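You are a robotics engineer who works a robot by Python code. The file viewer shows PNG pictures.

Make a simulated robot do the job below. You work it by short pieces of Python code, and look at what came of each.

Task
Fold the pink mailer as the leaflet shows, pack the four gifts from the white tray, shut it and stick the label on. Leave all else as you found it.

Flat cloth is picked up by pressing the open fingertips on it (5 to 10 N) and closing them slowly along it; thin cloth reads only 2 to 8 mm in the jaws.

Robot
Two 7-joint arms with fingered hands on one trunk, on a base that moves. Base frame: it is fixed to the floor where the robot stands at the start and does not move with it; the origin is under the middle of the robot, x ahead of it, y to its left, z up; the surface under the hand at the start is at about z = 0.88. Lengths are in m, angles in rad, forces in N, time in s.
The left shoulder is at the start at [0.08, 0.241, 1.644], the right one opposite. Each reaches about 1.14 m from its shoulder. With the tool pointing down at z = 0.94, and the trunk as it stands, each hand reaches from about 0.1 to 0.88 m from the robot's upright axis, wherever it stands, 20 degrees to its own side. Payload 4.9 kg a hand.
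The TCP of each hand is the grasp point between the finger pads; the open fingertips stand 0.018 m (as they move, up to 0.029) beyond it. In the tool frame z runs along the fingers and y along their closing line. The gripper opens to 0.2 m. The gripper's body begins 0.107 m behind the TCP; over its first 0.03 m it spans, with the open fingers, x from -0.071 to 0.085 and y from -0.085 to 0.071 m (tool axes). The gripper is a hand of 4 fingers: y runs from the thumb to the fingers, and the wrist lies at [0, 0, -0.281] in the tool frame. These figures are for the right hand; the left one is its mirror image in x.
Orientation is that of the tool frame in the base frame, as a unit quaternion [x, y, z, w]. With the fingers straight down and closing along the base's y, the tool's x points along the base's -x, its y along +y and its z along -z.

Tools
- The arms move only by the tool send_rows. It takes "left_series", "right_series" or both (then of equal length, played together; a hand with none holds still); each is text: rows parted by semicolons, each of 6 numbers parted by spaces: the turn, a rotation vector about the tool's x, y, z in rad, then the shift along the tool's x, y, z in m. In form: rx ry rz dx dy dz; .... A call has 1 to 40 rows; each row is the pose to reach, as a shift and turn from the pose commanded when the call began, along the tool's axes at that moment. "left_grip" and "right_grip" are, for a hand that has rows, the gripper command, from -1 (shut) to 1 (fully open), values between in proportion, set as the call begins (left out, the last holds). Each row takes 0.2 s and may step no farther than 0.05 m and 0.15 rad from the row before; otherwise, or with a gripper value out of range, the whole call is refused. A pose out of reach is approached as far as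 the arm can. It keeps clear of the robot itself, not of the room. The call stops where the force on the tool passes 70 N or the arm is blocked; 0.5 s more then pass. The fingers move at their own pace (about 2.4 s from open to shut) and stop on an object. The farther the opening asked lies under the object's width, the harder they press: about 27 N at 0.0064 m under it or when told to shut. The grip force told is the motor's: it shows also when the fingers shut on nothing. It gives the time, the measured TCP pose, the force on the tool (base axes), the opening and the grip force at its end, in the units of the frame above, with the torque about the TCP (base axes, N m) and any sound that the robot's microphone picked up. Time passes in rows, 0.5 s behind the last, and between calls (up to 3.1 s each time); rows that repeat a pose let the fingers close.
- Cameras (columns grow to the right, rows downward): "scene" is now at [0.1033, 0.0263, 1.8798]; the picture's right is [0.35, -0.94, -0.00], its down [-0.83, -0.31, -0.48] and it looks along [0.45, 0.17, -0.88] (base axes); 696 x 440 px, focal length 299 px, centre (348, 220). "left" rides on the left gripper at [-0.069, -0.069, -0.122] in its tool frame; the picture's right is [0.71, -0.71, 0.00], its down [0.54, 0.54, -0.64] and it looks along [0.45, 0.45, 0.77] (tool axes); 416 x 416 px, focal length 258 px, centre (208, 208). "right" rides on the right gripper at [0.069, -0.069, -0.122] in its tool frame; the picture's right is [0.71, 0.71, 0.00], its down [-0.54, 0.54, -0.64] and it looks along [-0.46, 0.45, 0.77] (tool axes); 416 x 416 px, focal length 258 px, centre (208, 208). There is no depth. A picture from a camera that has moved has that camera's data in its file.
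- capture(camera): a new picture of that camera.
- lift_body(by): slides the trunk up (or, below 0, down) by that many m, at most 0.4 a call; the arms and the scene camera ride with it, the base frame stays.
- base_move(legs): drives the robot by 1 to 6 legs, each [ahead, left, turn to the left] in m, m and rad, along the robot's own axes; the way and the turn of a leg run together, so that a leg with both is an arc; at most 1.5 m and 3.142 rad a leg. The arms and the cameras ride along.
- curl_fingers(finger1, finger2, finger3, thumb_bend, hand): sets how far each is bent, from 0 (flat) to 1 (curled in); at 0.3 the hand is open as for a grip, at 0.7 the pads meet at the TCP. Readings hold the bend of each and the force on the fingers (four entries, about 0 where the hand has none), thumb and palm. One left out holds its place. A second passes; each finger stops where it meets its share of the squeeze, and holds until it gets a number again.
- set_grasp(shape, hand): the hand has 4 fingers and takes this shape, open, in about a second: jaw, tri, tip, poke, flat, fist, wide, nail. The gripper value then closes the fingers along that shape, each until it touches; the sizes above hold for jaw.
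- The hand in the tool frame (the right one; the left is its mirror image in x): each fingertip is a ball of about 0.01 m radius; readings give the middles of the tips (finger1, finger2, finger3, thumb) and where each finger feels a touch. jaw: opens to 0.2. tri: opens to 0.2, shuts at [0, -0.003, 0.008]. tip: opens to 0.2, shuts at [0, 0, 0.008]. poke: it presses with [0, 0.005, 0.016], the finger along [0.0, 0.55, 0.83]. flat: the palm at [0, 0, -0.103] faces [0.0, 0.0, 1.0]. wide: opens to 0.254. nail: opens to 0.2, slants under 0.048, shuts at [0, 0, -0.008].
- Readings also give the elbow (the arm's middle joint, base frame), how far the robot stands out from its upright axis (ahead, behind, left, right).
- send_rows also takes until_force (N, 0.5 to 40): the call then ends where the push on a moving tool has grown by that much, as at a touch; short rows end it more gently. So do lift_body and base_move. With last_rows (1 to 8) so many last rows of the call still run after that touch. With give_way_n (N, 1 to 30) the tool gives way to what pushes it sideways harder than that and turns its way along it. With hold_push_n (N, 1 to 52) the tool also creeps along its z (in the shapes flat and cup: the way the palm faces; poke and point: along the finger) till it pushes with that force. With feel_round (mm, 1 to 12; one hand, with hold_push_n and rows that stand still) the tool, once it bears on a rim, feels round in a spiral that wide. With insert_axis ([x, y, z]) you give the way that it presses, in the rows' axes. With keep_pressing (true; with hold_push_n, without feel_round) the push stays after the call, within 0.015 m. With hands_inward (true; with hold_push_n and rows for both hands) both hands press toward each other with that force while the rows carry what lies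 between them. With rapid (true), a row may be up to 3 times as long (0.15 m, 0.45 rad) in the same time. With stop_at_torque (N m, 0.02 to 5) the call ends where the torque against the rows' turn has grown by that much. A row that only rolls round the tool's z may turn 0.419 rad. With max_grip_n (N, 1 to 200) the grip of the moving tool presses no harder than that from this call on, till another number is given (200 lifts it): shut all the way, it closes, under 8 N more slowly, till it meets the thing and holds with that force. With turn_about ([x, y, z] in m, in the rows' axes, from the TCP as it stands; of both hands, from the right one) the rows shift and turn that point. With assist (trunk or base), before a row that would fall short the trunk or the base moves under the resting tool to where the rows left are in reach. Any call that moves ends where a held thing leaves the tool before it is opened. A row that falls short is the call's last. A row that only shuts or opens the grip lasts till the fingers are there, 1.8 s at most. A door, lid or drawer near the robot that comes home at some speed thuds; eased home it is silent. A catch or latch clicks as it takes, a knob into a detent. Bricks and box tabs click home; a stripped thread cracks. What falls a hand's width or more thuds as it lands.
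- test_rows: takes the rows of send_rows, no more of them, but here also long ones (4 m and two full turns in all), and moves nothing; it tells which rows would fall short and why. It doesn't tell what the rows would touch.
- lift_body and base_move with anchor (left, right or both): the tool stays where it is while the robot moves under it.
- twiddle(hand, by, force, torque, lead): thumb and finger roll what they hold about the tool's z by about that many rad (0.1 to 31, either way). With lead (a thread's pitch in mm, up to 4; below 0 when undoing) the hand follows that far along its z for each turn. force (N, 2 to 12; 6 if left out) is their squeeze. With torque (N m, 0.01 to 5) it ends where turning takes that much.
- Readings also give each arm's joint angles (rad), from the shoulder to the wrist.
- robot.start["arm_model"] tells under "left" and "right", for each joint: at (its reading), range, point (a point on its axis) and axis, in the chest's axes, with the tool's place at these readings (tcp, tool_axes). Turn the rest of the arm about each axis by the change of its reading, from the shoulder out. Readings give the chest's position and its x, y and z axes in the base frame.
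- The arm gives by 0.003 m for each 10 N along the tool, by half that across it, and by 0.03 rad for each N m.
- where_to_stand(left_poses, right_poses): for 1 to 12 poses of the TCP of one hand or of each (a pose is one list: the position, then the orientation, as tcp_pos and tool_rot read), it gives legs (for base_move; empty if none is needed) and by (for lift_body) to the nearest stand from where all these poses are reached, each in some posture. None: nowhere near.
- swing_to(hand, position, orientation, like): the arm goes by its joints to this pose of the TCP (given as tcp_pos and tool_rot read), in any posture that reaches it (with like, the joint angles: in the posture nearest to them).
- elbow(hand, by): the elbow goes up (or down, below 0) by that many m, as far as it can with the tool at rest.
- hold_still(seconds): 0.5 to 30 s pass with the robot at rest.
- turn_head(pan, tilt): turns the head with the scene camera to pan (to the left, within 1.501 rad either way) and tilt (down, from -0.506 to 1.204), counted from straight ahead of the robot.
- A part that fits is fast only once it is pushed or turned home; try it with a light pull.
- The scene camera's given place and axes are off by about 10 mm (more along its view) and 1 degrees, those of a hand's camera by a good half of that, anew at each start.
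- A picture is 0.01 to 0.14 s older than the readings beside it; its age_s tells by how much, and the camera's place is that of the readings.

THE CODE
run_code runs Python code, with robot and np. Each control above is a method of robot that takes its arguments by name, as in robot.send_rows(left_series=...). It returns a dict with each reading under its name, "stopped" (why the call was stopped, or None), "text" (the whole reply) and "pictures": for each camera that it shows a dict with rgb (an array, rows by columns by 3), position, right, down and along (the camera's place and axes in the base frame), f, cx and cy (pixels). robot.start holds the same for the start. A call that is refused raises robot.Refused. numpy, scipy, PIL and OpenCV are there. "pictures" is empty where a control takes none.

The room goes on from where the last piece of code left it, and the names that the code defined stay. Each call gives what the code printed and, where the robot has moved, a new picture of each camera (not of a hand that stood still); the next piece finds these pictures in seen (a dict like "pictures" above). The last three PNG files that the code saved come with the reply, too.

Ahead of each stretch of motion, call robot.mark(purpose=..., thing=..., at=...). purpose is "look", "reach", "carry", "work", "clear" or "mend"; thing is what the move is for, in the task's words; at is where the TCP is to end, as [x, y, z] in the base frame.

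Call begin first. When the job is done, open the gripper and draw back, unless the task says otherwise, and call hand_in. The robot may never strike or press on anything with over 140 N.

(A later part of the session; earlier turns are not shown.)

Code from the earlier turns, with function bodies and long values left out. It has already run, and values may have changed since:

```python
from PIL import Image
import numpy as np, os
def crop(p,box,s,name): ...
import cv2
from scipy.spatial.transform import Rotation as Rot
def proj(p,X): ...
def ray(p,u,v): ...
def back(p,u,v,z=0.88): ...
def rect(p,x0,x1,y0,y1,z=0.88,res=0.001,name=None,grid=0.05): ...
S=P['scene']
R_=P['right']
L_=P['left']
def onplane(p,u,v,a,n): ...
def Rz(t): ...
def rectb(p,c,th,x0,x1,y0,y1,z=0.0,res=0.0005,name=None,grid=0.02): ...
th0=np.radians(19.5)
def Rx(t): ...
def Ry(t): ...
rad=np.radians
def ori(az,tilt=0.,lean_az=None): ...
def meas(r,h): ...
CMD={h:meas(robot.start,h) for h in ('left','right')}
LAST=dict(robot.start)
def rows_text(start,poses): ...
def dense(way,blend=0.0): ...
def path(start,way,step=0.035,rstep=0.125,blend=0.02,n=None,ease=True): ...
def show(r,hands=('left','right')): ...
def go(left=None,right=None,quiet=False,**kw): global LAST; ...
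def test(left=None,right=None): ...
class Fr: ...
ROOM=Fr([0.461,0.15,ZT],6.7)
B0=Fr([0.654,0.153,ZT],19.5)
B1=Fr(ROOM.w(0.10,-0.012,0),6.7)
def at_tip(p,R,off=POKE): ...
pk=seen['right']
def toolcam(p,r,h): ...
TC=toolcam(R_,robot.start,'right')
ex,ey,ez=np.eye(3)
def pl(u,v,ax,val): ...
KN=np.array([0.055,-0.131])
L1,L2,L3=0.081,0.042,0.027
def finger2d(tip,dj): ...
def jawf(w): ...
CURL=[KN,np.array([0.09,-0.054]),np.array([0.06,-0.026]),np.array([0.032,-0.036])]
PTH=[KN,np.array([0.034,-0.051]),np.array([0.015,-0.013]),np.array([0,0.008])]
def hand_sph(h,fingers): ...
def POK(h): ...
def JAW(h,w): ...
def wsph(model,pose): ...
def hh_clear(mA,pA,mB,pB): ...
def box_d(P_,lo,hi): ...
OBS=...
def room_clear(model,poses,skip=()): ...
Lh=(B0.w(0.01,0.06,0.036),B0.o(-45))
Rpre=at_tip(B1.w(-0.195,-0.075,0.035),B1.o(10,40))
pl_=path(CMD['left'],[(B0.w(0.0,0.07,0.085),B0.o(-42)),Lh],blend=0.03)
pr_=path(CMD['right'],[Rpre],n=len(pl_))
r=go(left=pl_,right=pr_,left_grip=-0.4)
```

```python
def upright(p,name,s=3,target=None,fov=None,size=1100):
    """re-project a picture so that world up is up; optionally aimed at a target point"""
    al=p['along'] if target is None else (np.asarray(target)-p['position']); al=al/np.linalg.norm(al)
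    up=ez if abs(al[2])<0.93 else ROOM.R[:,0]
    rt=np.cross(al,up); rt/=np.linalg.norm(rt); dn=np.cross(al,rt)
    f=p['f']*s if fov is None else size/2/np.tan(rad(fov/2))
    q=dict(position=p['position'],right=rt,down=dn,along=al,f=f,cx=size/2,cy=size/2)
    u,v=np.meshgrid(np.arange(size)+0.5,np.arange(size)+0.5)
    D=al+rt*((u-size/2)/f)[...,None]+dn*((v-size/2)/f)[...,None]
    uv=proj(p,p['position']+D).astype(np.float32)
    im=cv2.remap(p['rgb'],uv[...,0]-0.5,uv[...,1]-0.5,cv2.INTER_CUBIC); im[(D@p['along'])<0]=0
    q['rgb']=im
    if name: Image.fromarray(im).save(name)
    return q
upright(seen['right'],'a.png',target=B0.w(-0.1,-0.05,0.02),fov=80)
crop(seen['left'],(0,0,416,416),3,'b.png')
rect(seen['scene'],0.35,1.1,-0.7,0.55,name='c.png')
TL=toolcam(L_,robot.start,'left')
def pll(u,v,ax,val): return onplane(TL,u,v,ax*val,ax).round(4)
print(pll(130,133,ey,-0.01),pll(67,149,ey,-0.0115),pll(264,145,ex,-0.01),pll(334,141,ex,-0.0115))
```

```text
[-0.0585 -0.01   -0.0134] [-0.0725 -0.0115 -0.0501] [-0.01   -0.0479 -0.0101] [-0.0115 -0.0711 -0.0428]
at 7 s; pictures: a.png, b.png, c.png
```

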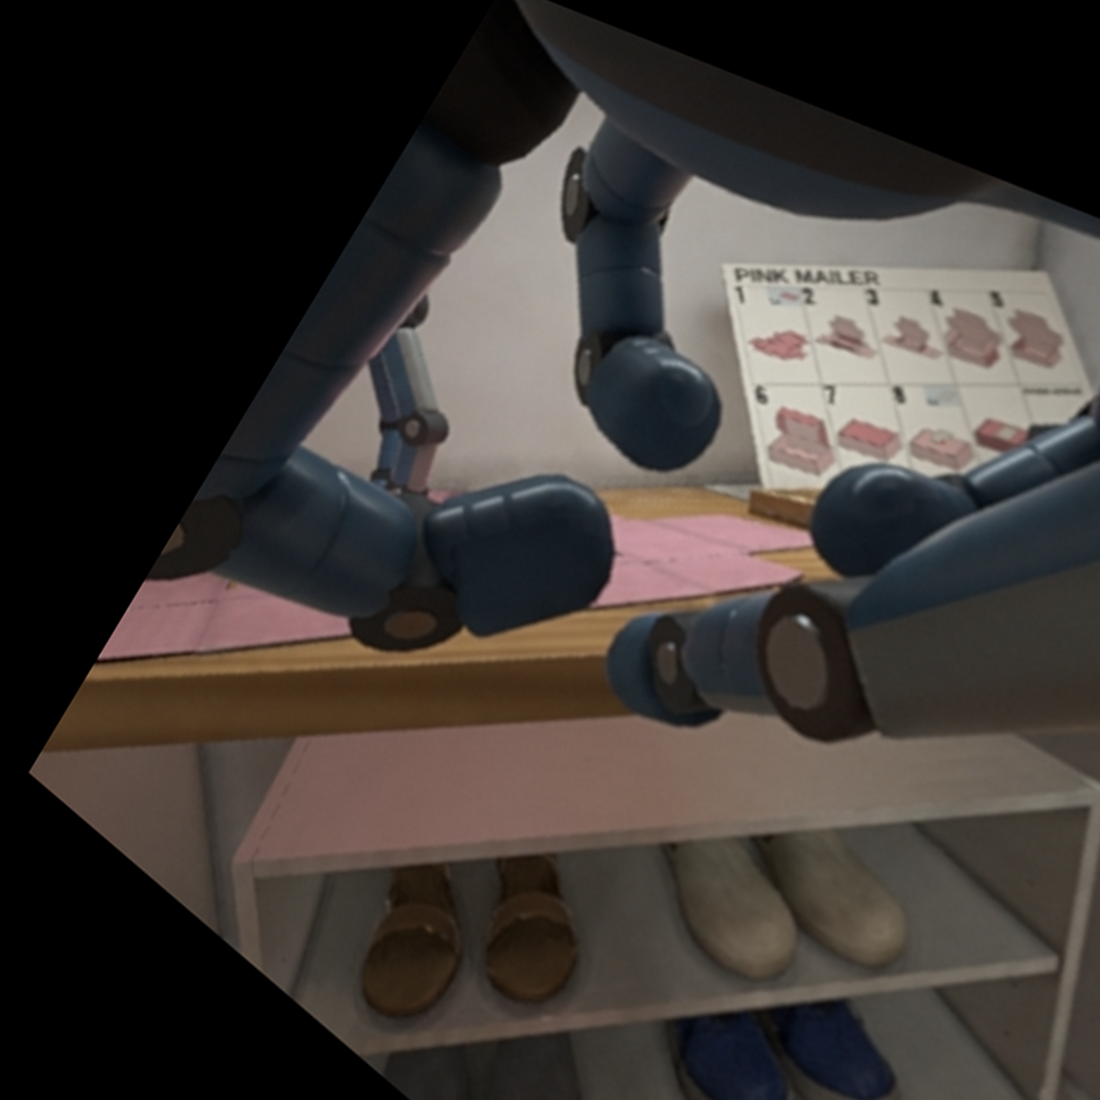

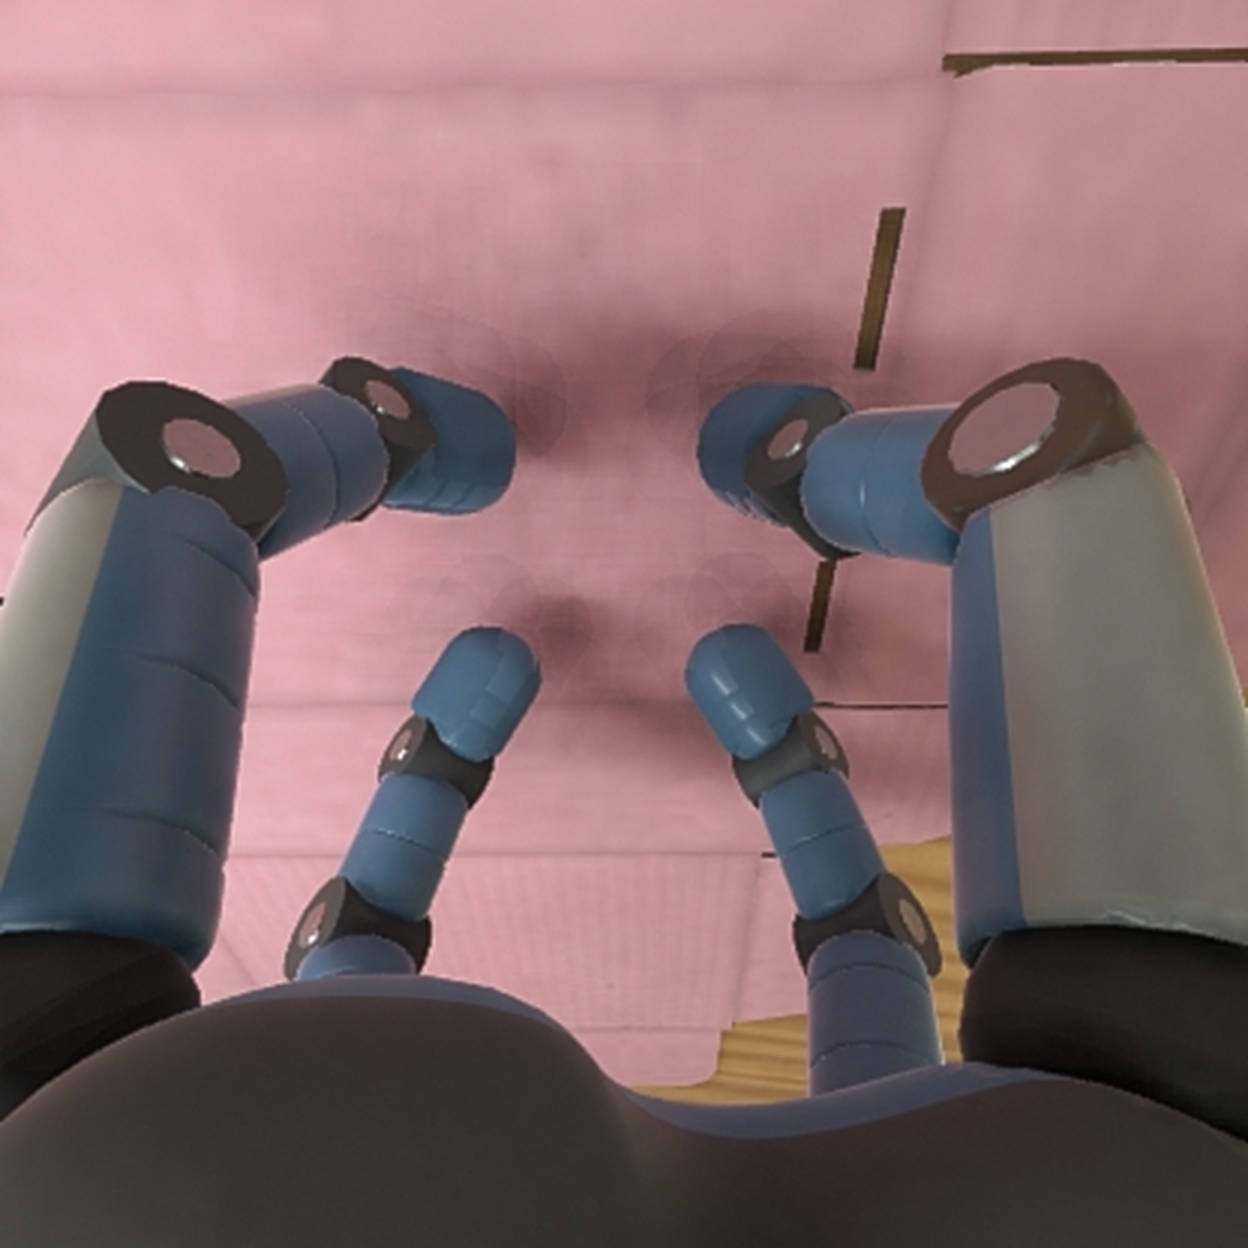

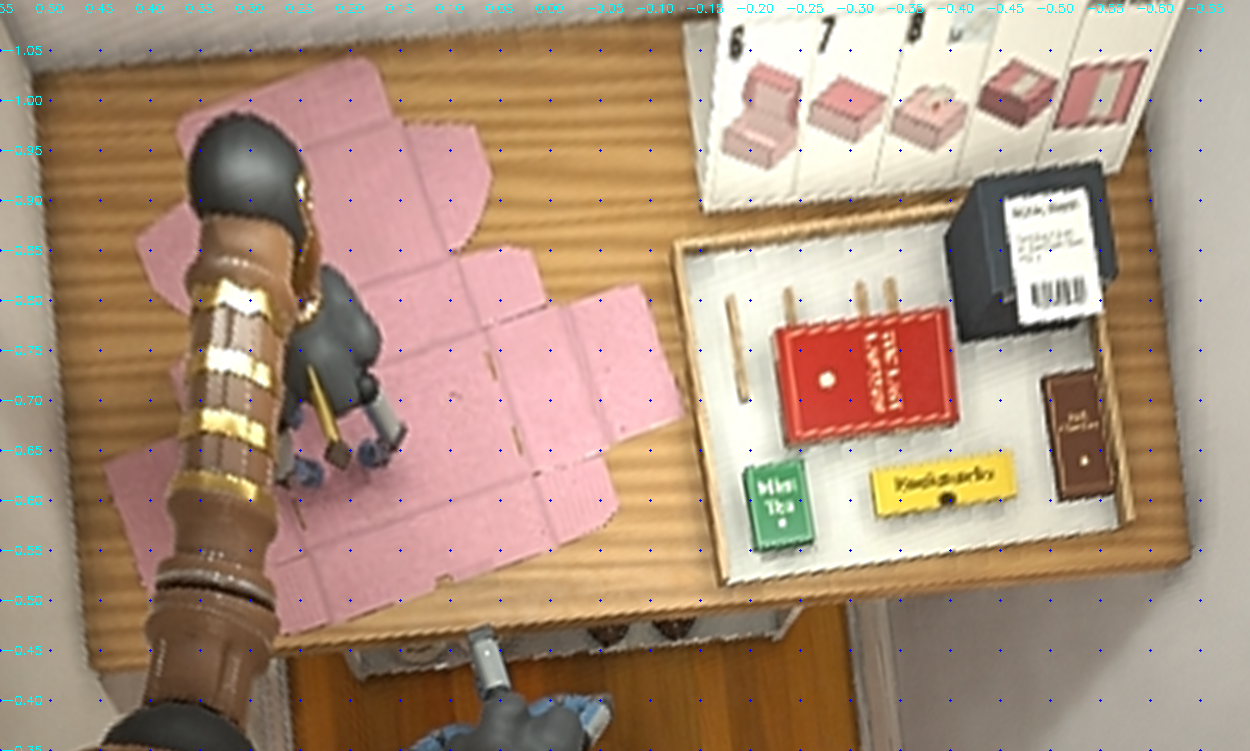

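```python
def jawf(w): 
    t=np.array([w/2+0.01,0.008]); s=rad(np.interp(w,[0,0.06,0.2],[42,33,-9])); return finger2d(t,t+L3*np.array([np.sin(s),-np.cos(s)]))
def line(start,d,step=0.004,R=None):
    d=np.asarray(d,float); n=max(1,int(np.ceil(np.linalg.norm(d)/step))); return [(start[0]+d*i/n,start[1]) for i in range(1,n+1)]
r=go(left=line(CMD['left'],[0,0,-0.024]),until_force=4)
print(r['text'])
```

```text
t 8.3 stopped: stopped in row 5 (left hand): the force on the tool changed by as much as was asked; the commanded pose now lies on the row's line, as far along as the tool got
  left tcp [0.6444, 0.2125, 0.9037] F [-0.4, 0.8, 0.5] M [0.0, -0.02, -0.01] w 0.0603 ff [0.0, 0.0, 0.3, 0.1, 0.0, 0.0] 
     q [0.087, 0.246, -0.178, 1.342, 0.045, -1.58, -0.36] elb [0.2301, 0.2447, 1.2208]
  extra {"left joints allow a turn about the tool's z of": [2.793, -3.491], 'stopped in row 5 (left hand)': "the force on the tool changed by as much as was asked; the commanded pose now lies on the row's line, as far along as the tool got"}
time: 8.3
left_tcp_pos: [0.6444, 0.2125, 0.9037]
left_tool_rot: [0.846, 0.533, 0.0, 0.002]
left_force: [-0.4, 0.8, 0.5]
left_moment: [0.0, -0.02, -0.01]
left_grip_width: 0.0603
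left_grip_force: 0.0
left_shape: jaw
left_bend: [0.58, 0.58, 0.58, 0.58]
left_finger forces: [0.0, 0.0, 0.3, 0.1, 0.0, 0.0]
left_fingertips: [[-0.0401, 0.0003, 0.0081], [0.0003, 0.0385, 0.0087], [0.0392, 0.0004, 0.0085], [-0.0003, -0.0399, 0.0079]]
left_joint angles: [0.087, 0.246, -0.178, 1.342, 0.045, -1.58, -0.36]
left_elbow: [0.2301, 0.2447, 1.2208]
right_tcp_pos: [0.3707, 0.0503, 0.9207]
right_tool_rot: [0.56, 0.755, 0.274, 0.204]
right_force: [-0.6, -0.6, 0.3]
right_moment: [-0.01, 0.0, 0.01]
right_grip_width: 0.0
right_grip_force: 0.0
right_shape: poke
right_bend: [0.75, 0.75, 0.75, 0.8]
right_finger forces: [0.1, 0.0, 0.1, 0.1, 0.1, 0.0]
right_fingertips: [[0.0334, -0.0002, -0.0377], [0.0003, 0.0343, -0.0394], [-0.0342, 0.0004, -0.0388], [0.0008, 0.0003, 0.0078]]
right_joint angles: [-0.208, -0.522, -0.489, 1.885, -0.585, -0.787, 0.548]
right_elbow: [-0.1132, -0.2617, 1.2394]
left joints allow a turn about the tool's z of: [2.793, -3.491]
trunk travel left (down, up): [-0.662, 0.178]
robot x, y, heading: [-0.0007, 0.0038, -0.0]
stands out: [0.73, 0.3, 0.326, 0.341]
chest position: [0.0025, 0.001, 1.6432]
chest axes: [[1.0, 0.0, -0.0022], [0.0, 1.0, -0.0005], [0.0022, 0.0005, 1.0]]
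head pan, tilt: [0.354, 1.073]
stopped in row 5 (left hand): the force on the tool changed by as much as was asked; the commanded pose now lies on the row's line, as far along as the tool got
at 8 s; pictures: scene, left
```

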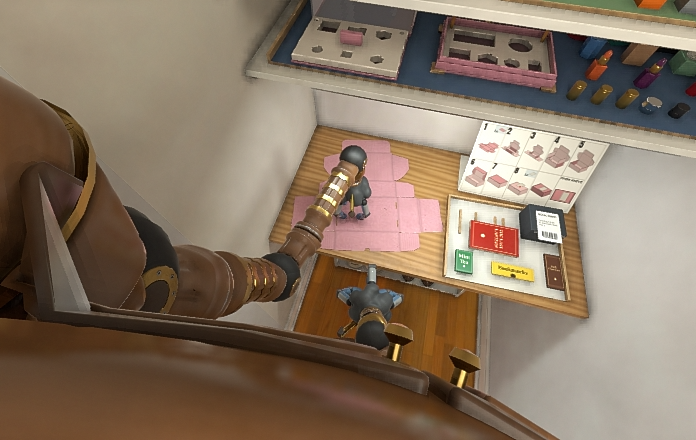

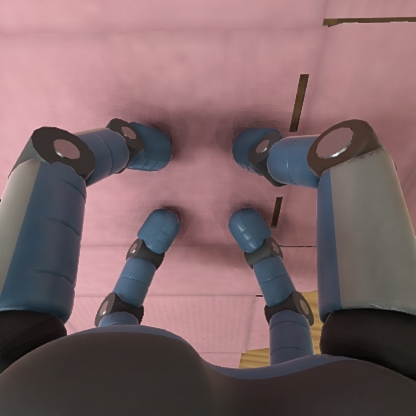

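```python
def on_path(start,poses,m):
    Ps,Rs=dense([start]+list(poses))
    if len(Ps)<2: return start
    d=np.linalg.norm(Ps-m[0],axis=1)+0.1*(Rs.inv()*Rot.from_matrix(m[1])).magnitude(); i=int(d.argmin())
    if d[i]>0.008: return m
    j0,j1=max(i-1,0),min(i+1,len(Ps)-1); t=Ps[j1]-Ps[j0]; nt=np.linalg.norm(t)
    p=Ps[i]+(t/nt*((m[0]-Ps[i])@t/nt) if nt>1e-6 else 0)
    return (p,Rs[i].as_matrix())
def go(left=None,right=None,quiet=False,**kw):
    global LAST
    n=max(len(left or []),len(right or [])); a=dict(kw); ps={}
    for h,ps_ in (('left',left),('right',right)):
        if ps_:
            ps_=list(ps_)+[ps_[-1]]*(n-len(ps_)); ps[h]=ps_; a[h+'_series']=rows_text(CMD[h],ps_)
    r=robot.send_rows(**a); LAST=r
    for h in ps:
        m=meas(r,h); e=ps[h][-1]
        if 'hold_push_n' in kw and not r['stopped']:
            z=e[1][:,2]; f=np.array(r[h+'_force']); CMD[h]=(e[0]+z*((m[0]-e[0])@z+0.0003*max(0,-f@z)),e[1])
        elif r['stopped']: CMD[h]=on_path(CMD[h],ps[h],m)
        elif np.linalg.norm(m[0]-e[0])>0.012: CMD[h]=m; print('!! short',h,(m[0]-e[0]).round(4))
        else: CMD[h]=e
    if not quiet: show(r,ps.keys())
    return r
def show(r,hands=('left','right')):
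    print('t',r.get('time'),'stopped:',r.get('stopped'))
    for h in hands:
        if h+'_tcp_pos' not in r: continue
        print(' ',h,'tcp',r[h+'_tcp_pos'],'F',r[h+'_force'],'M',r.get(h+'_moment'),'w',r[h+'_grip_width'],'ff',r.get(h+'_finger forces'),'\n     q',r.get(h+'_joint angles'),'elb',r.get(h+'_elbow'))
    known=set(robot.start.keys())
    for k,v in r.items():
        if k not in known and 'joints allow' not in k and not k.startswith('stopped in'): print('   +',k,':',v)
CMD['left']=(np.array([*B0.w(0.01,0.06,0)[:2],0.9037]),B0.o(-45))
tgt=(np.array([*B1.w(0.01,0.06,0)[:2],0.9037]),B1.o(-45))
robot.mark(purpose='work',thing='pink mailer blank',at=list(tgt[0]))
pl_=[CMD['left']]*3+path(CMD['left'],[tgt],step=0.012,rstep=0.04)
r=go(left=pl_,hold_push_n=8,keep_pressing=True)
print(r['left_fingertips'],CMD['left'][0])
```

```text
t 11.1 stopped: None
  left tcp [0.5678, 0.2121, 0.9016] F [2.8, -0.3, 8.2] M [0.06, 0.07, -0.03] w 0.0603 ff [2.5, 1.0, 1.0, 0.0, 4.0, 0.0] 
     q [0.117, 0.066, -0.19, 1.564, 0.012, -1.621, -0.59] elb [0.1516, 0.2449, 1.2037]
   + left_still pressing with : 8
   + left_touch : [[-0.0382, -0.0018, 0.0186], [-0.0021, 0.038, 0.0205], [0.0366, -0.0038, 0.019], [-0.0022, -0.0429, 0.0183]]
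[[-0.0385, -0.0003, 0.0079], [0.0, 0.0393, 0.0069], [0.0385, -0.0013, 0.0082], [-0.0003, -0.0399, 0.0079]] [0.56464858 0.21050597 0.89914   ]
at 11 s; pictures: scene, left
```

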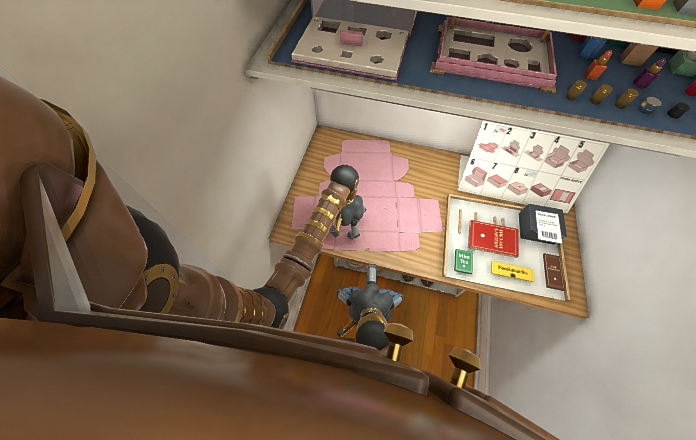

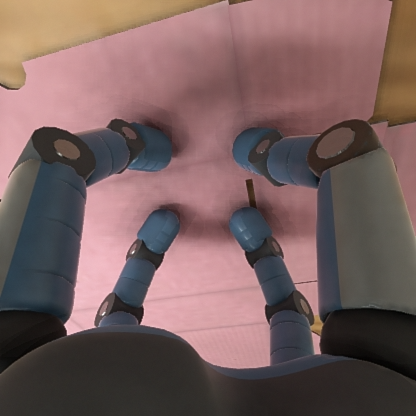

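```python
d=np.abs(seen['scene']['rgb'].astype(int)-S['rgb'].astype(int)).sum(2); Image.fromarray(np.clip(d*2,0,255).astype(np.uint8)[120:280,270:460]).resize((950,800)).save('c.png')
robot.mark(purpose='reach',thing='front wall of the pink mailer',at=list(B0.w(-0.14,-0.05,0.03)))
r=robot.set_grasp(shape='nail',hand='right'); print(r['right_fingertips'],r['right_bend'])
Lh=(B0.w(0.012,0.062,0.027),B0.o(-45))
pl_=path(CMD['left'],[(CMD['left'][0]+[0.004,0,0.014],CMD['left'][1]),(Lh[0]+[0,0,0.006],Lh[1]),Lh],step=0.015,blend=0.008,n=13)
Rs_=(B0.w(-0.142,-0.05,0.04),B0.o(0,8))
pr_=path(CMD['right'],[(B0.w(-0.2,-0.07,0.065),B0.o(0,20)),Rs_],n=13,blend=0.03)
test(left=pl_,right=pr_)
r=go(left=pl_,right=pr_,right_grip=-0.55)
print(r['right_fingertips'],r['right_bend'])
```

```text
[[0.1387, 0.0006, -0.0067], [0.0001, 0.1073, 0.0085], [-0.1413, -0.0007, -0.0097], [0.0002, -0.107, 0.0082]] [0.0, 0.31, 0.0, 0.32]
every row is in reach
left fingertips at the last pose, as now bent (base frame): [[0.626, 0.18, 0.899], [0.68, 0.198, 0.899], [0.661, 0.252, 0.899], [0.608, 0.233, 0.899]]
right fingertips at the last pose, as now bent (base frame): [[0.487, 0.192, 0.929], [0.638, 0.095, 0.927], [0.583, -0.08, 0.932], [0.433, 0.022, 0.896]]
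t 16.0 stopped: None
  left tcp [0.6452, 0.2148, 0.9085] F [0.0, 0.1, 0.1] M [0.01, 0.02, -0.02] w 0.06 ff [0.0, 0.1, 0.1, 0.1, 0.0, 0.1] 
     q [0.086, 0.244, -0.173, 1.36, 0.037, -1.597, -0.365] elb [0.2277, 0.2452, 1.2178]
  right tcp [0.535, 0.058, 0.9211] F [-0.8, -0.1, 0.5] M [-0.02, 0.0, -0.04] w 0.0447 ff [0.1, 0.0, 0.0, 0.1, 0.0, 0.1] 
     q [-0.208, 0.113, -0.438, 1.557, 0.009, -1.525, 0.309] elb [0.1641, -0.2084, 1.2024]
[[0.1369, 0.0002, -0.0054], [0.0003, 0.0318, -0.0086], [-0.1455, 0.0002, -0.013], [0.0, -0.0321, -0.0091]] [0.09, 0.66, 0.0, 0.56]
at 16 s; pictures: scene, right, left, c.png
```

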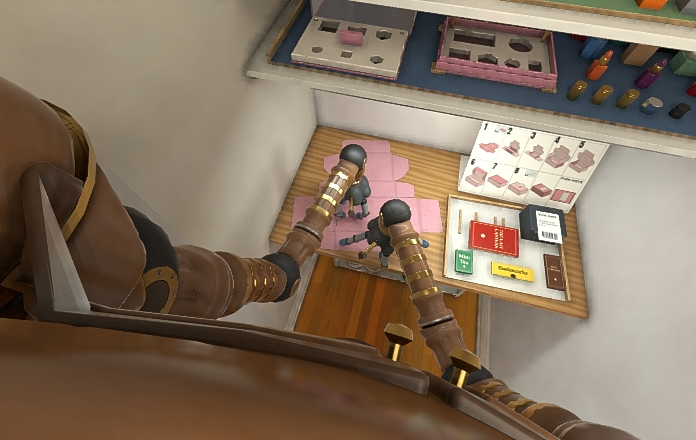

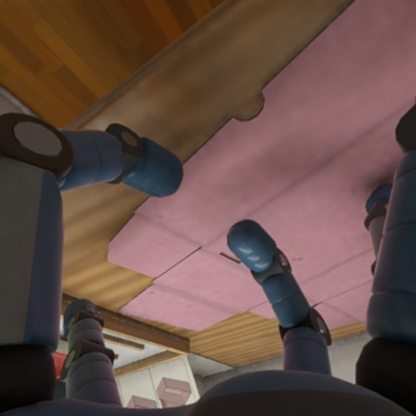

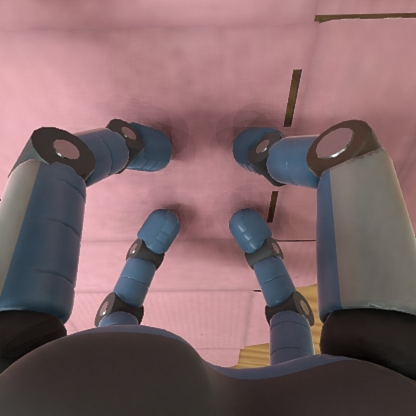

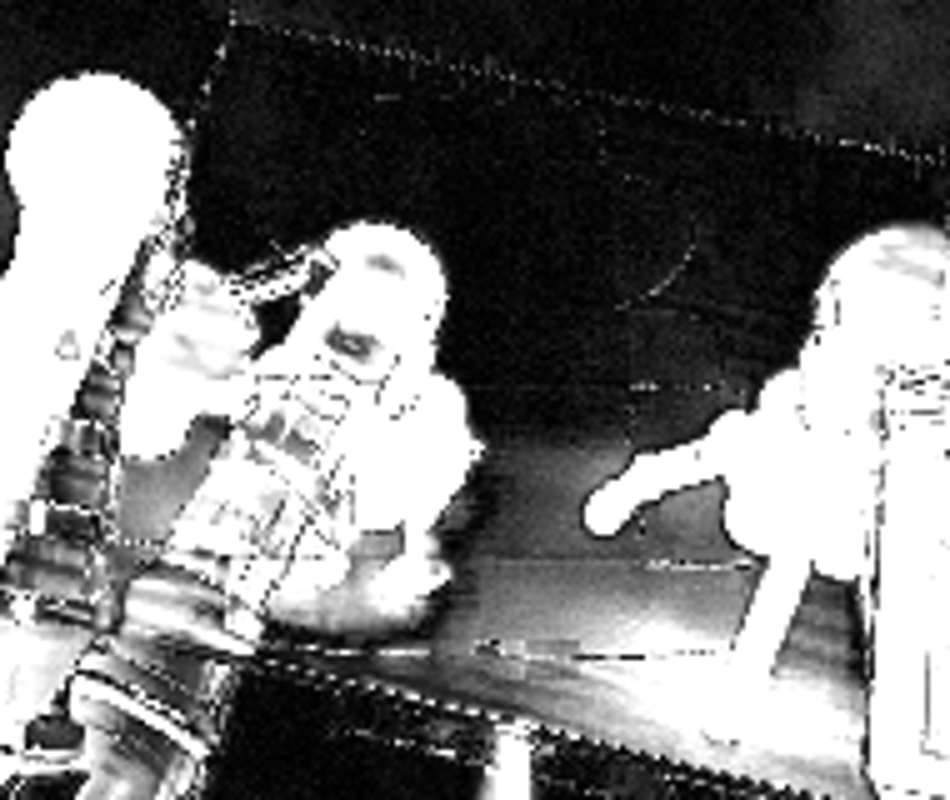

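```python
crop(seen['right'],(60,60,340,340),4,'a.png')
B0.c[2]=0.883
rectb(seen['right'],[0.654,0.153,0.885],th0,-0.22,0.12,-0.3,0.14,res=0.0004,name='b.png')
rectb(seen['left'],[0.654,0.153,0.885],th0,-0.14,0.2,-0.15,0.25,res=0.0004,name='c.png')
print(pl(27*3,137*3,ex,0.0115),pl(129*3,138*3,ex,0.010),pl(284*3,262*3,ex,0.010),pl(321*3,324*3,ex,0.0115))
print(r['right_tool_rot'],B0.b(r['right_tcp_pos']))
```

```text
[ 0.0115 -0.0822 -0.0512] [ 0.01   -0.0579 -0.0125] [ 0.01    0.0608 -0.0149] [ 0.0115  0.0829 -0.0483]
[0.576, 0.814, 0.057, 0.039] [-0.14388599 -0.04982793  0.0381    ]
at 16 s; pictures: a.png, b.png, c.png
```

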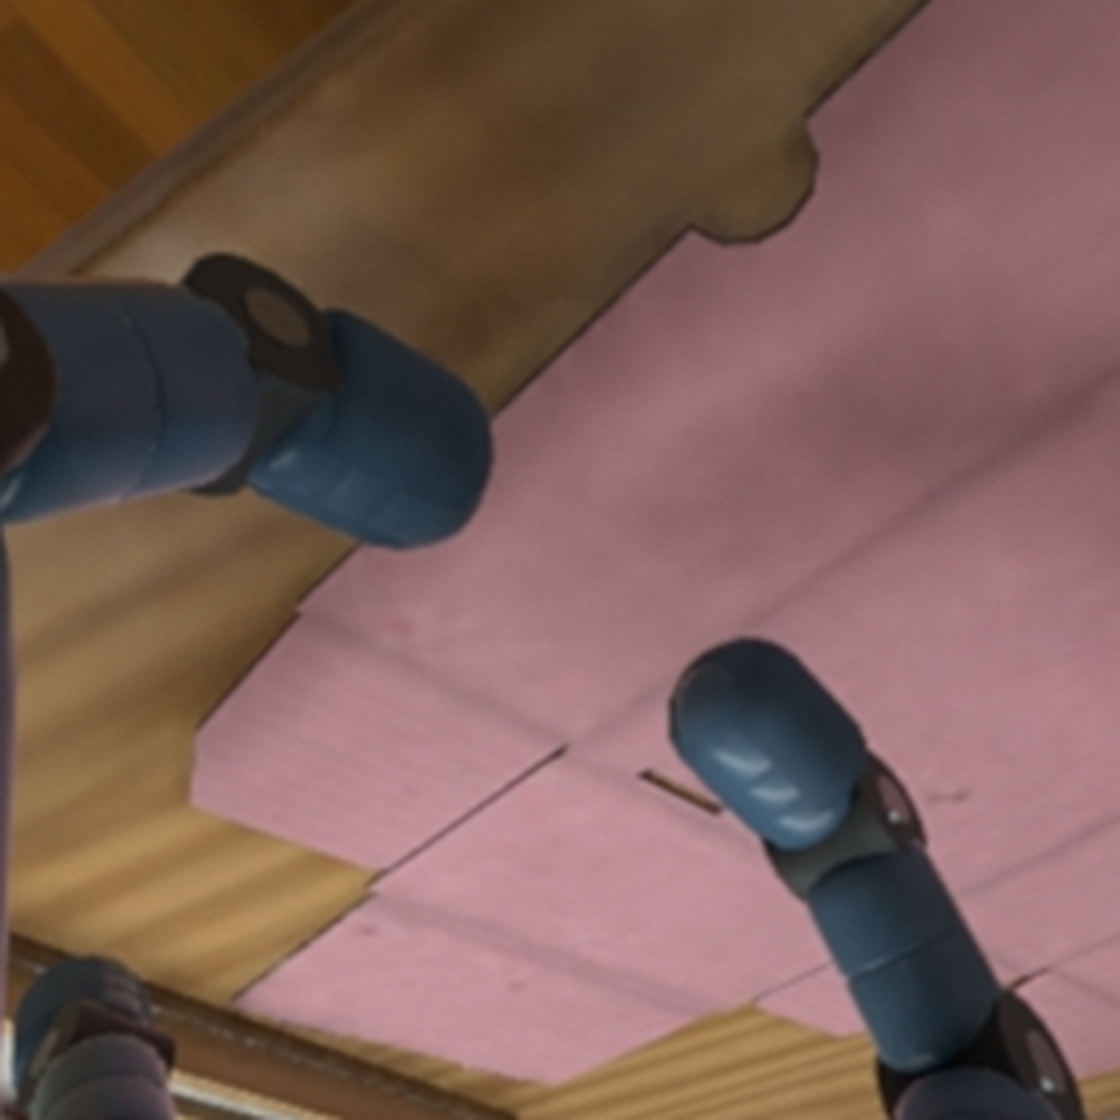

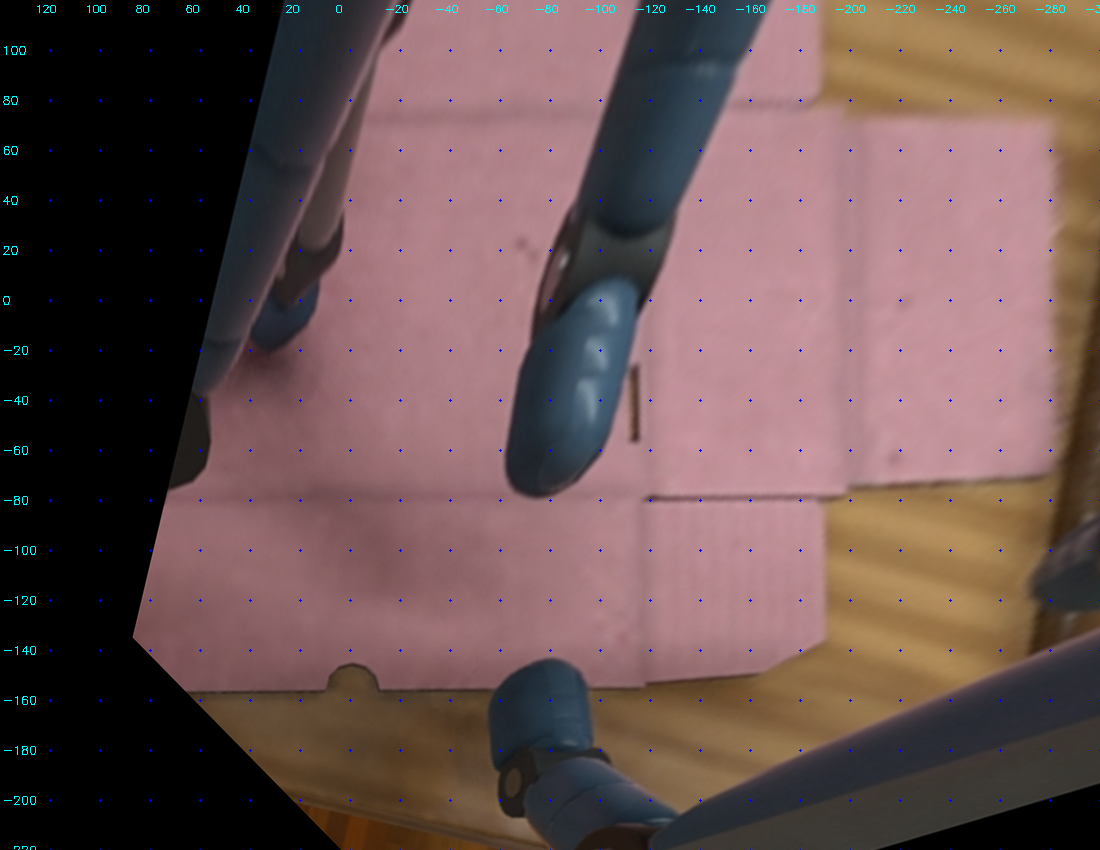

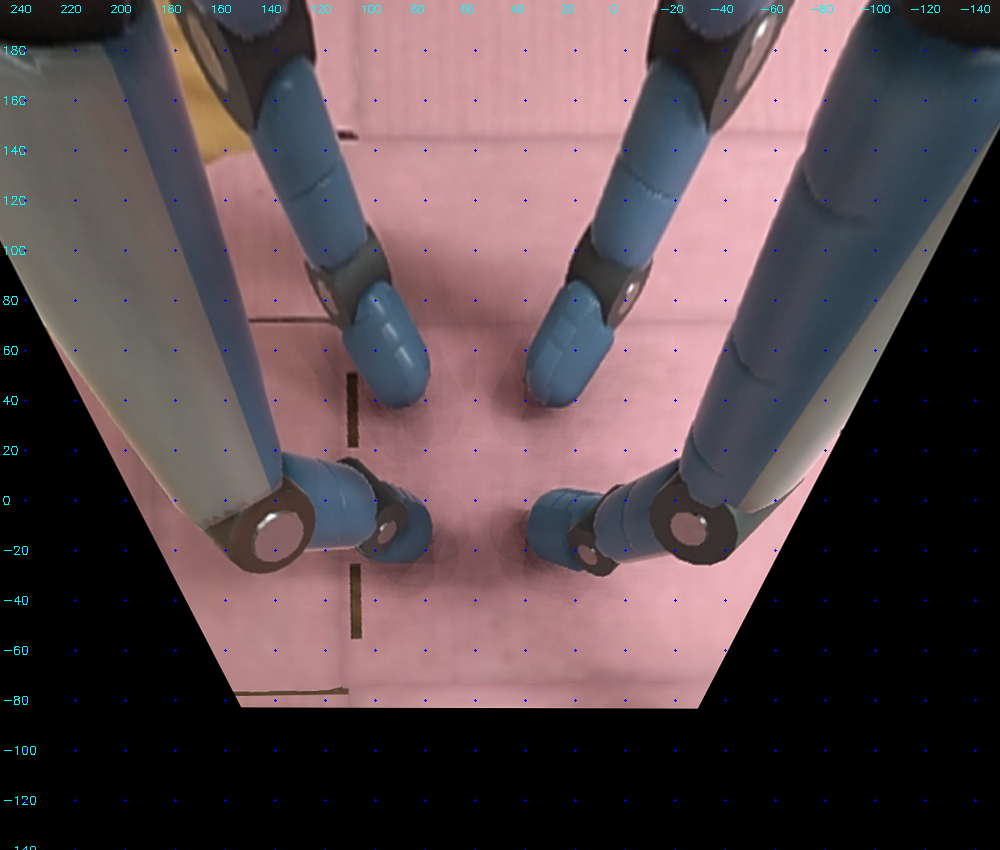

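```python
robot.mark(purpose='work',thing='base of the pink mailer',at=list(B0.w(0.012,0.062,0.019)))
p=CMD['left'][0].copy(); p[2]=0.9035
r=go(left=[(p,CMD['left'][1])]*4,hold_push_n=8,keep_pressing=True)
robot.mark(purpose='reach',thing='front wall of the pink mailer',at=list(B0.w(-0.144,-0.05,0.004)))
Rn=Rot.from_rotvec(B0.R[:,0]*rad(1.2)).as_matrix()@B0.o(0,2.5)
pr_=path(CMD['right'],[(B0.w(-0.144,-0.05,0.014),Rn)],step=0.012,rstep=0.05)
pr_+=line(pr_[-1],[0,0,-0.016],0.002)
r=go(right=pr_,until_force=2.0)
print(r['right_fingertips'],B0.b(r['right_tcp_pos']),B0.b(CMD['right'][0]))
crop(seen['right'] if False else r['pictures']['right'],(60,60,340,340),4,'a.png')
```

```text
t 17.0 stopped: None
  left tcp [0.6454, 0.2149, 0.9018] F [-1.2, 0.6, 9.9] M [-0.04, 0.06, -0.04] w 0.0603 ff [3.0, 2.0, 1.6, 0.0, 2.9, 0.0] 
     q [0.084, 0.25, -0.173, 1.337, 0.038, -1.581, -0.365] elb [0.2292, 0.2454, 1.2187]
   + left_mean force : [-1.17, 0.46, 8.42]
   + left_still pressing with : 8
   + left_touch : [[-0.0379, 0.0014, 0.0184], [-0.0002, 0.0379, 0.0191], [0.0381, 0.0018, 0.0193], [-0.0011, -0.042, 0.0188]]
   + right_mean force : [-0.15, -0.01, -0.04]
t 20.3 stopped: stopped in row 10 (right hand): the force on the tool changed by as much as was asked; the commanded pose now lies on the row's line, as far along as the tool got
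  right tcp [0.5334, 0.057, 0.8837] F [-1.0, -0.6, -0.2] M [0.01, 0.0, 0.0] w 0.0474 ff [0.1, 0.0, 0.0, 0.0, 0.1, 0.0] 
     q [-0.22, 0.175, -0.431, 1.401, 0.082, -1.506, 0.3] elb [0.1876, -0.1971, 1.2096]
   + left_still pressing with : 8
   + left_touch : [[-0.0391, -0.0018, 0.0201], [0.0024, 0.0388, 0.0194], None, [0.0007, -0.0425, 0.0198]]
[[0.1464, -0.0008, -0.0136], [0.0003, 0.0318, -0.0086], [-0.1455, 0.0002, -0.013], [0.0, -0.0321, -0.0091]] [-0.14572802 -0.05023648  0.0007    ] [-0.144  -0.05    0.0007]
Traceback (most recent call last):
  File "code17", line 11, in <module>
    crop(seen['right'] if False else r['pictures']['right'],(60,60,340,340),4,'a.png')
                                     ~~~~~~~~~~~~~^^^^^^^^^
KeyError: 'right'
at 20 s; pictures: scene, right, left
```

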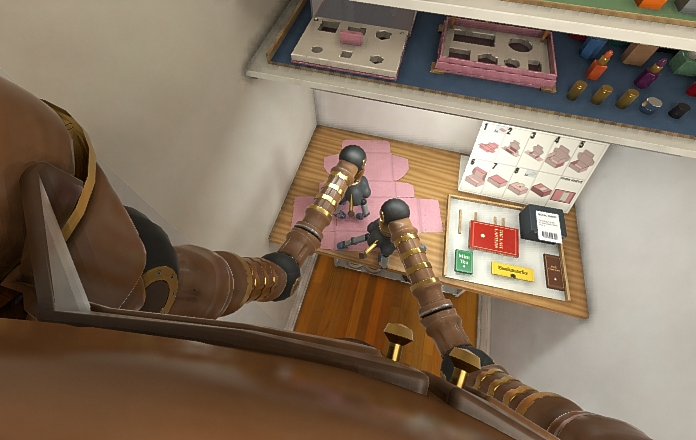

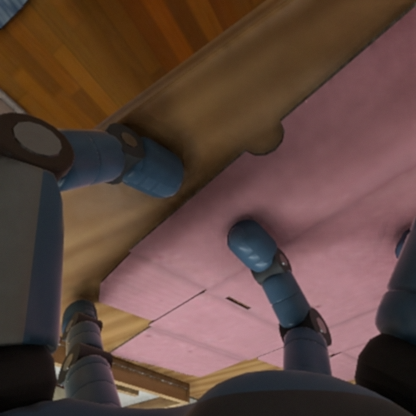

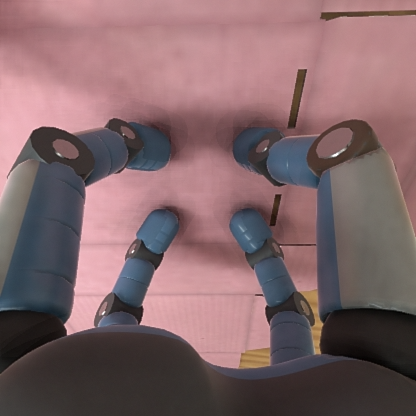

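```python
def cap(c): return robot.capture(camera=c)['pictures'][c]
robot.mark(purpose='work',thing='front wall of the pink mailer',at=list(B0.w(-0.129,-0.05,0.0)))
pr_=[CMD['right']]*3+line(CMD['right'],B0.R@[0.015,0,0],0.0025)+[]
pr_+= [pr_[-1]]*2
r=go(right=pr_,hold_push_n=3)
print(r['right_fingertips'],B0.b(r['right_tcp_pos']),B0.b(CMD['right'][0]))
crop(cap('right'),(60,60,340,340),4,'a.png')
```

```text
t 22.8 stopped: None
  right tcp [0.5474, 0.0621, 0.883] F [-0.4, 0.0, 1.4] M [0.0, -0.05, 0.01] w 0.0474 ff [0.0, 1.7, 0.0, 0.1, 0.1, 0.1] 
     q [-0.227, 0.211, -0.431, 1.36, 0.094, -1.496, 0.302] elb [0.2059, -0.1958, 1.2167]
   + left_mean force : [-0.01, -0.93, 7.86]
   + left_still pressing with : 8
   + left_touch : [[-0.0377, -0.0001, 0.0193], None, [0.0371, -0.0004, 0.0193], [-0.001, -0.0419, 0.0196]]
   + right_mean force : [-0.8, 0.19, 2.06]
   + right_touch : [None, [-0.0065, 0.0264, 0.002], None, None]
[[0.1464, -0.0008, -0.0136], [0.0001, 0.0327, -0.0082], [-0.1455, 0.0002, -0.013], [0.0003, -0.0332, -0.0078]] [-0.13082863 -0.0501023   0.        ] [-0.1289546  -0.04997822 -0.00033966]
at 23 s; pictures: scene, right, a.png
```

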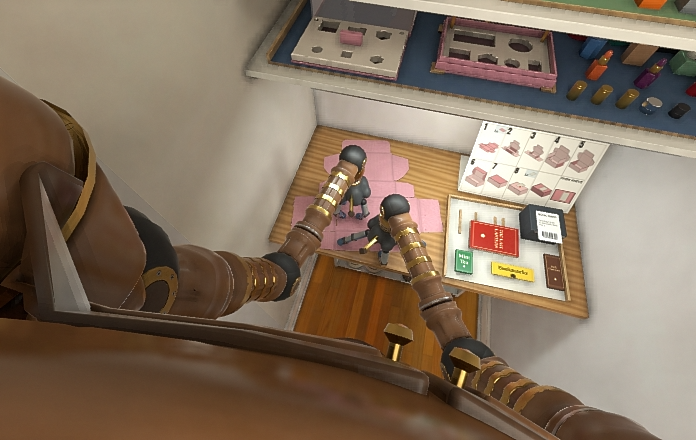

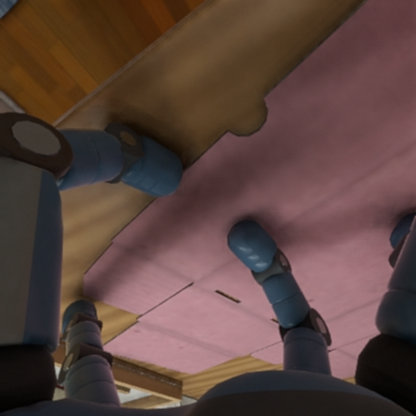

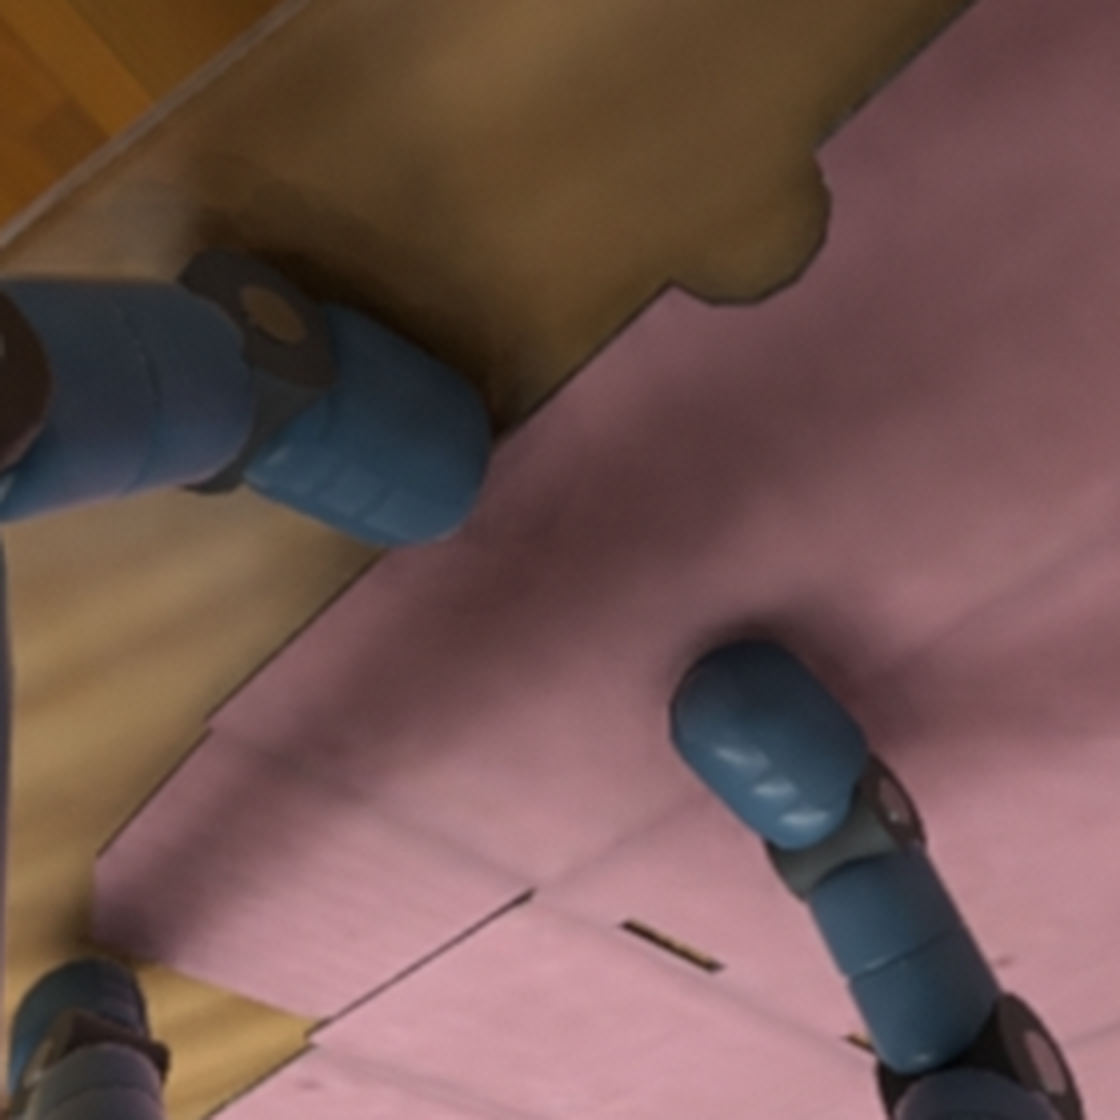

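```python
pc=seen['right']
print(B0.b(back(pc,185,170.75,0.882)),B0.b(back(pc,156,197,0.882)))
Rn2=Rot.from_rotvec(B0.R[:,0]*rad(0.5)).as_matrix()@B0.o(0,5)
p0=CMD['right'][0]
pr_=[(p0+[0,0,-0.0003],Rn2)]*3
pr_+=line(pr_[-1],B0.R@[0.009,0,0],0.0015)
pr_+=[pr_[-1]]*2
r=go(right=pr_,hold_push_n=3)
print(r['right_fingertips'],B0.b(r['right_tcp_pos']),B0.b(CMD['right'][0]),r['right_tool_rot'])
pc=cap('right');crop(pc,(60,60,340,340),4,'a.png')
```

```text
[-0.15504838 -0.04344787 -0.001     ] [-0.15525734 -0.06902388 -0.001     ]
t 25.5 stopped: None
  right tcp [0.5545, 0.0644, 0.8852] F [-3.8, -3.3, 1.6] M [0.0, 0.09, 0.1] w 0.0473 ff [0.0, 0.0, 0.1, 0.1, 5.4, 0.1] 
     q [-0.23, 0.208, -0.435, 1.365, 0.07, -1.47, 0.311] elb [0.2038, -0.1942, 1.2132]
   + left_mean force : [0.74, 0.92, 8.03]
   + left_still pressing with : 8
   + left_touch : [[-0.0393, 0.0012, 0.0187], None, None, [-0.0006, -0.0425, 0.0198]]
   + right_mean force : [-4.0, -2.49, 2.59]
   + right_touch : [None, None, None, [0.0031, -0.0286, 0.002]]
[[0.1464, -0.0008, -0.0136], [0.0001, 0.0327, -0.0082], [-0.1455, 0.0002, -0.013], [0.0004, -0.0328, -0.0074]] [-0.12336812 -0.05030425  0.0022    ] [-0.12017455 -0.05000016  0.00187431] [0.574, 0.817, 0.037, 0.019]
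at 26 s; pictures: scene, right, a.png
```

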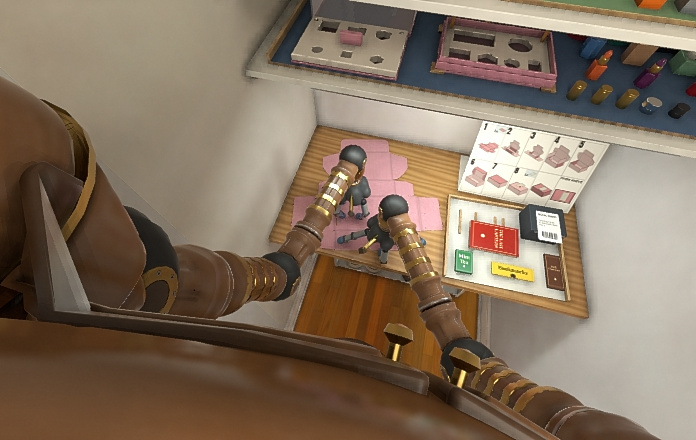

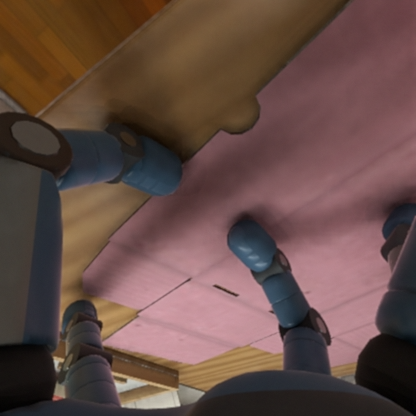

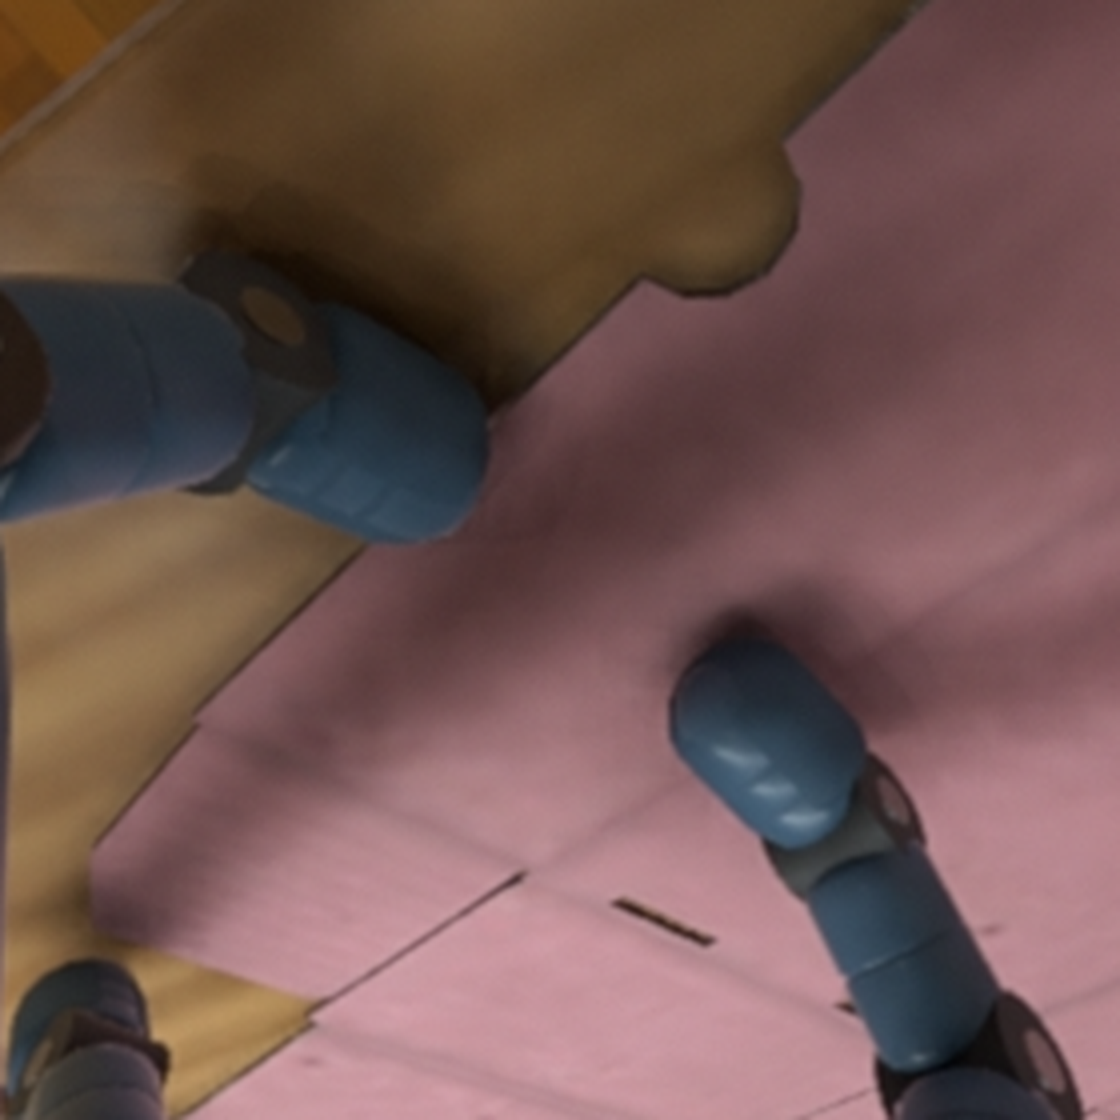

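```python
rectb(seen['right'],[0.654,0.153,0.882],th0,-0.22,0.12,-0.3,0.14,res=0.0004,name='b.png')
rectb(cap('left'),[0.654,0.153,0.882],th0,-0.14,0.2,-0.15,0.25,res=0.0004,name='c.png');
```

```text
at 26 s; pictures: b.png, c.png
```

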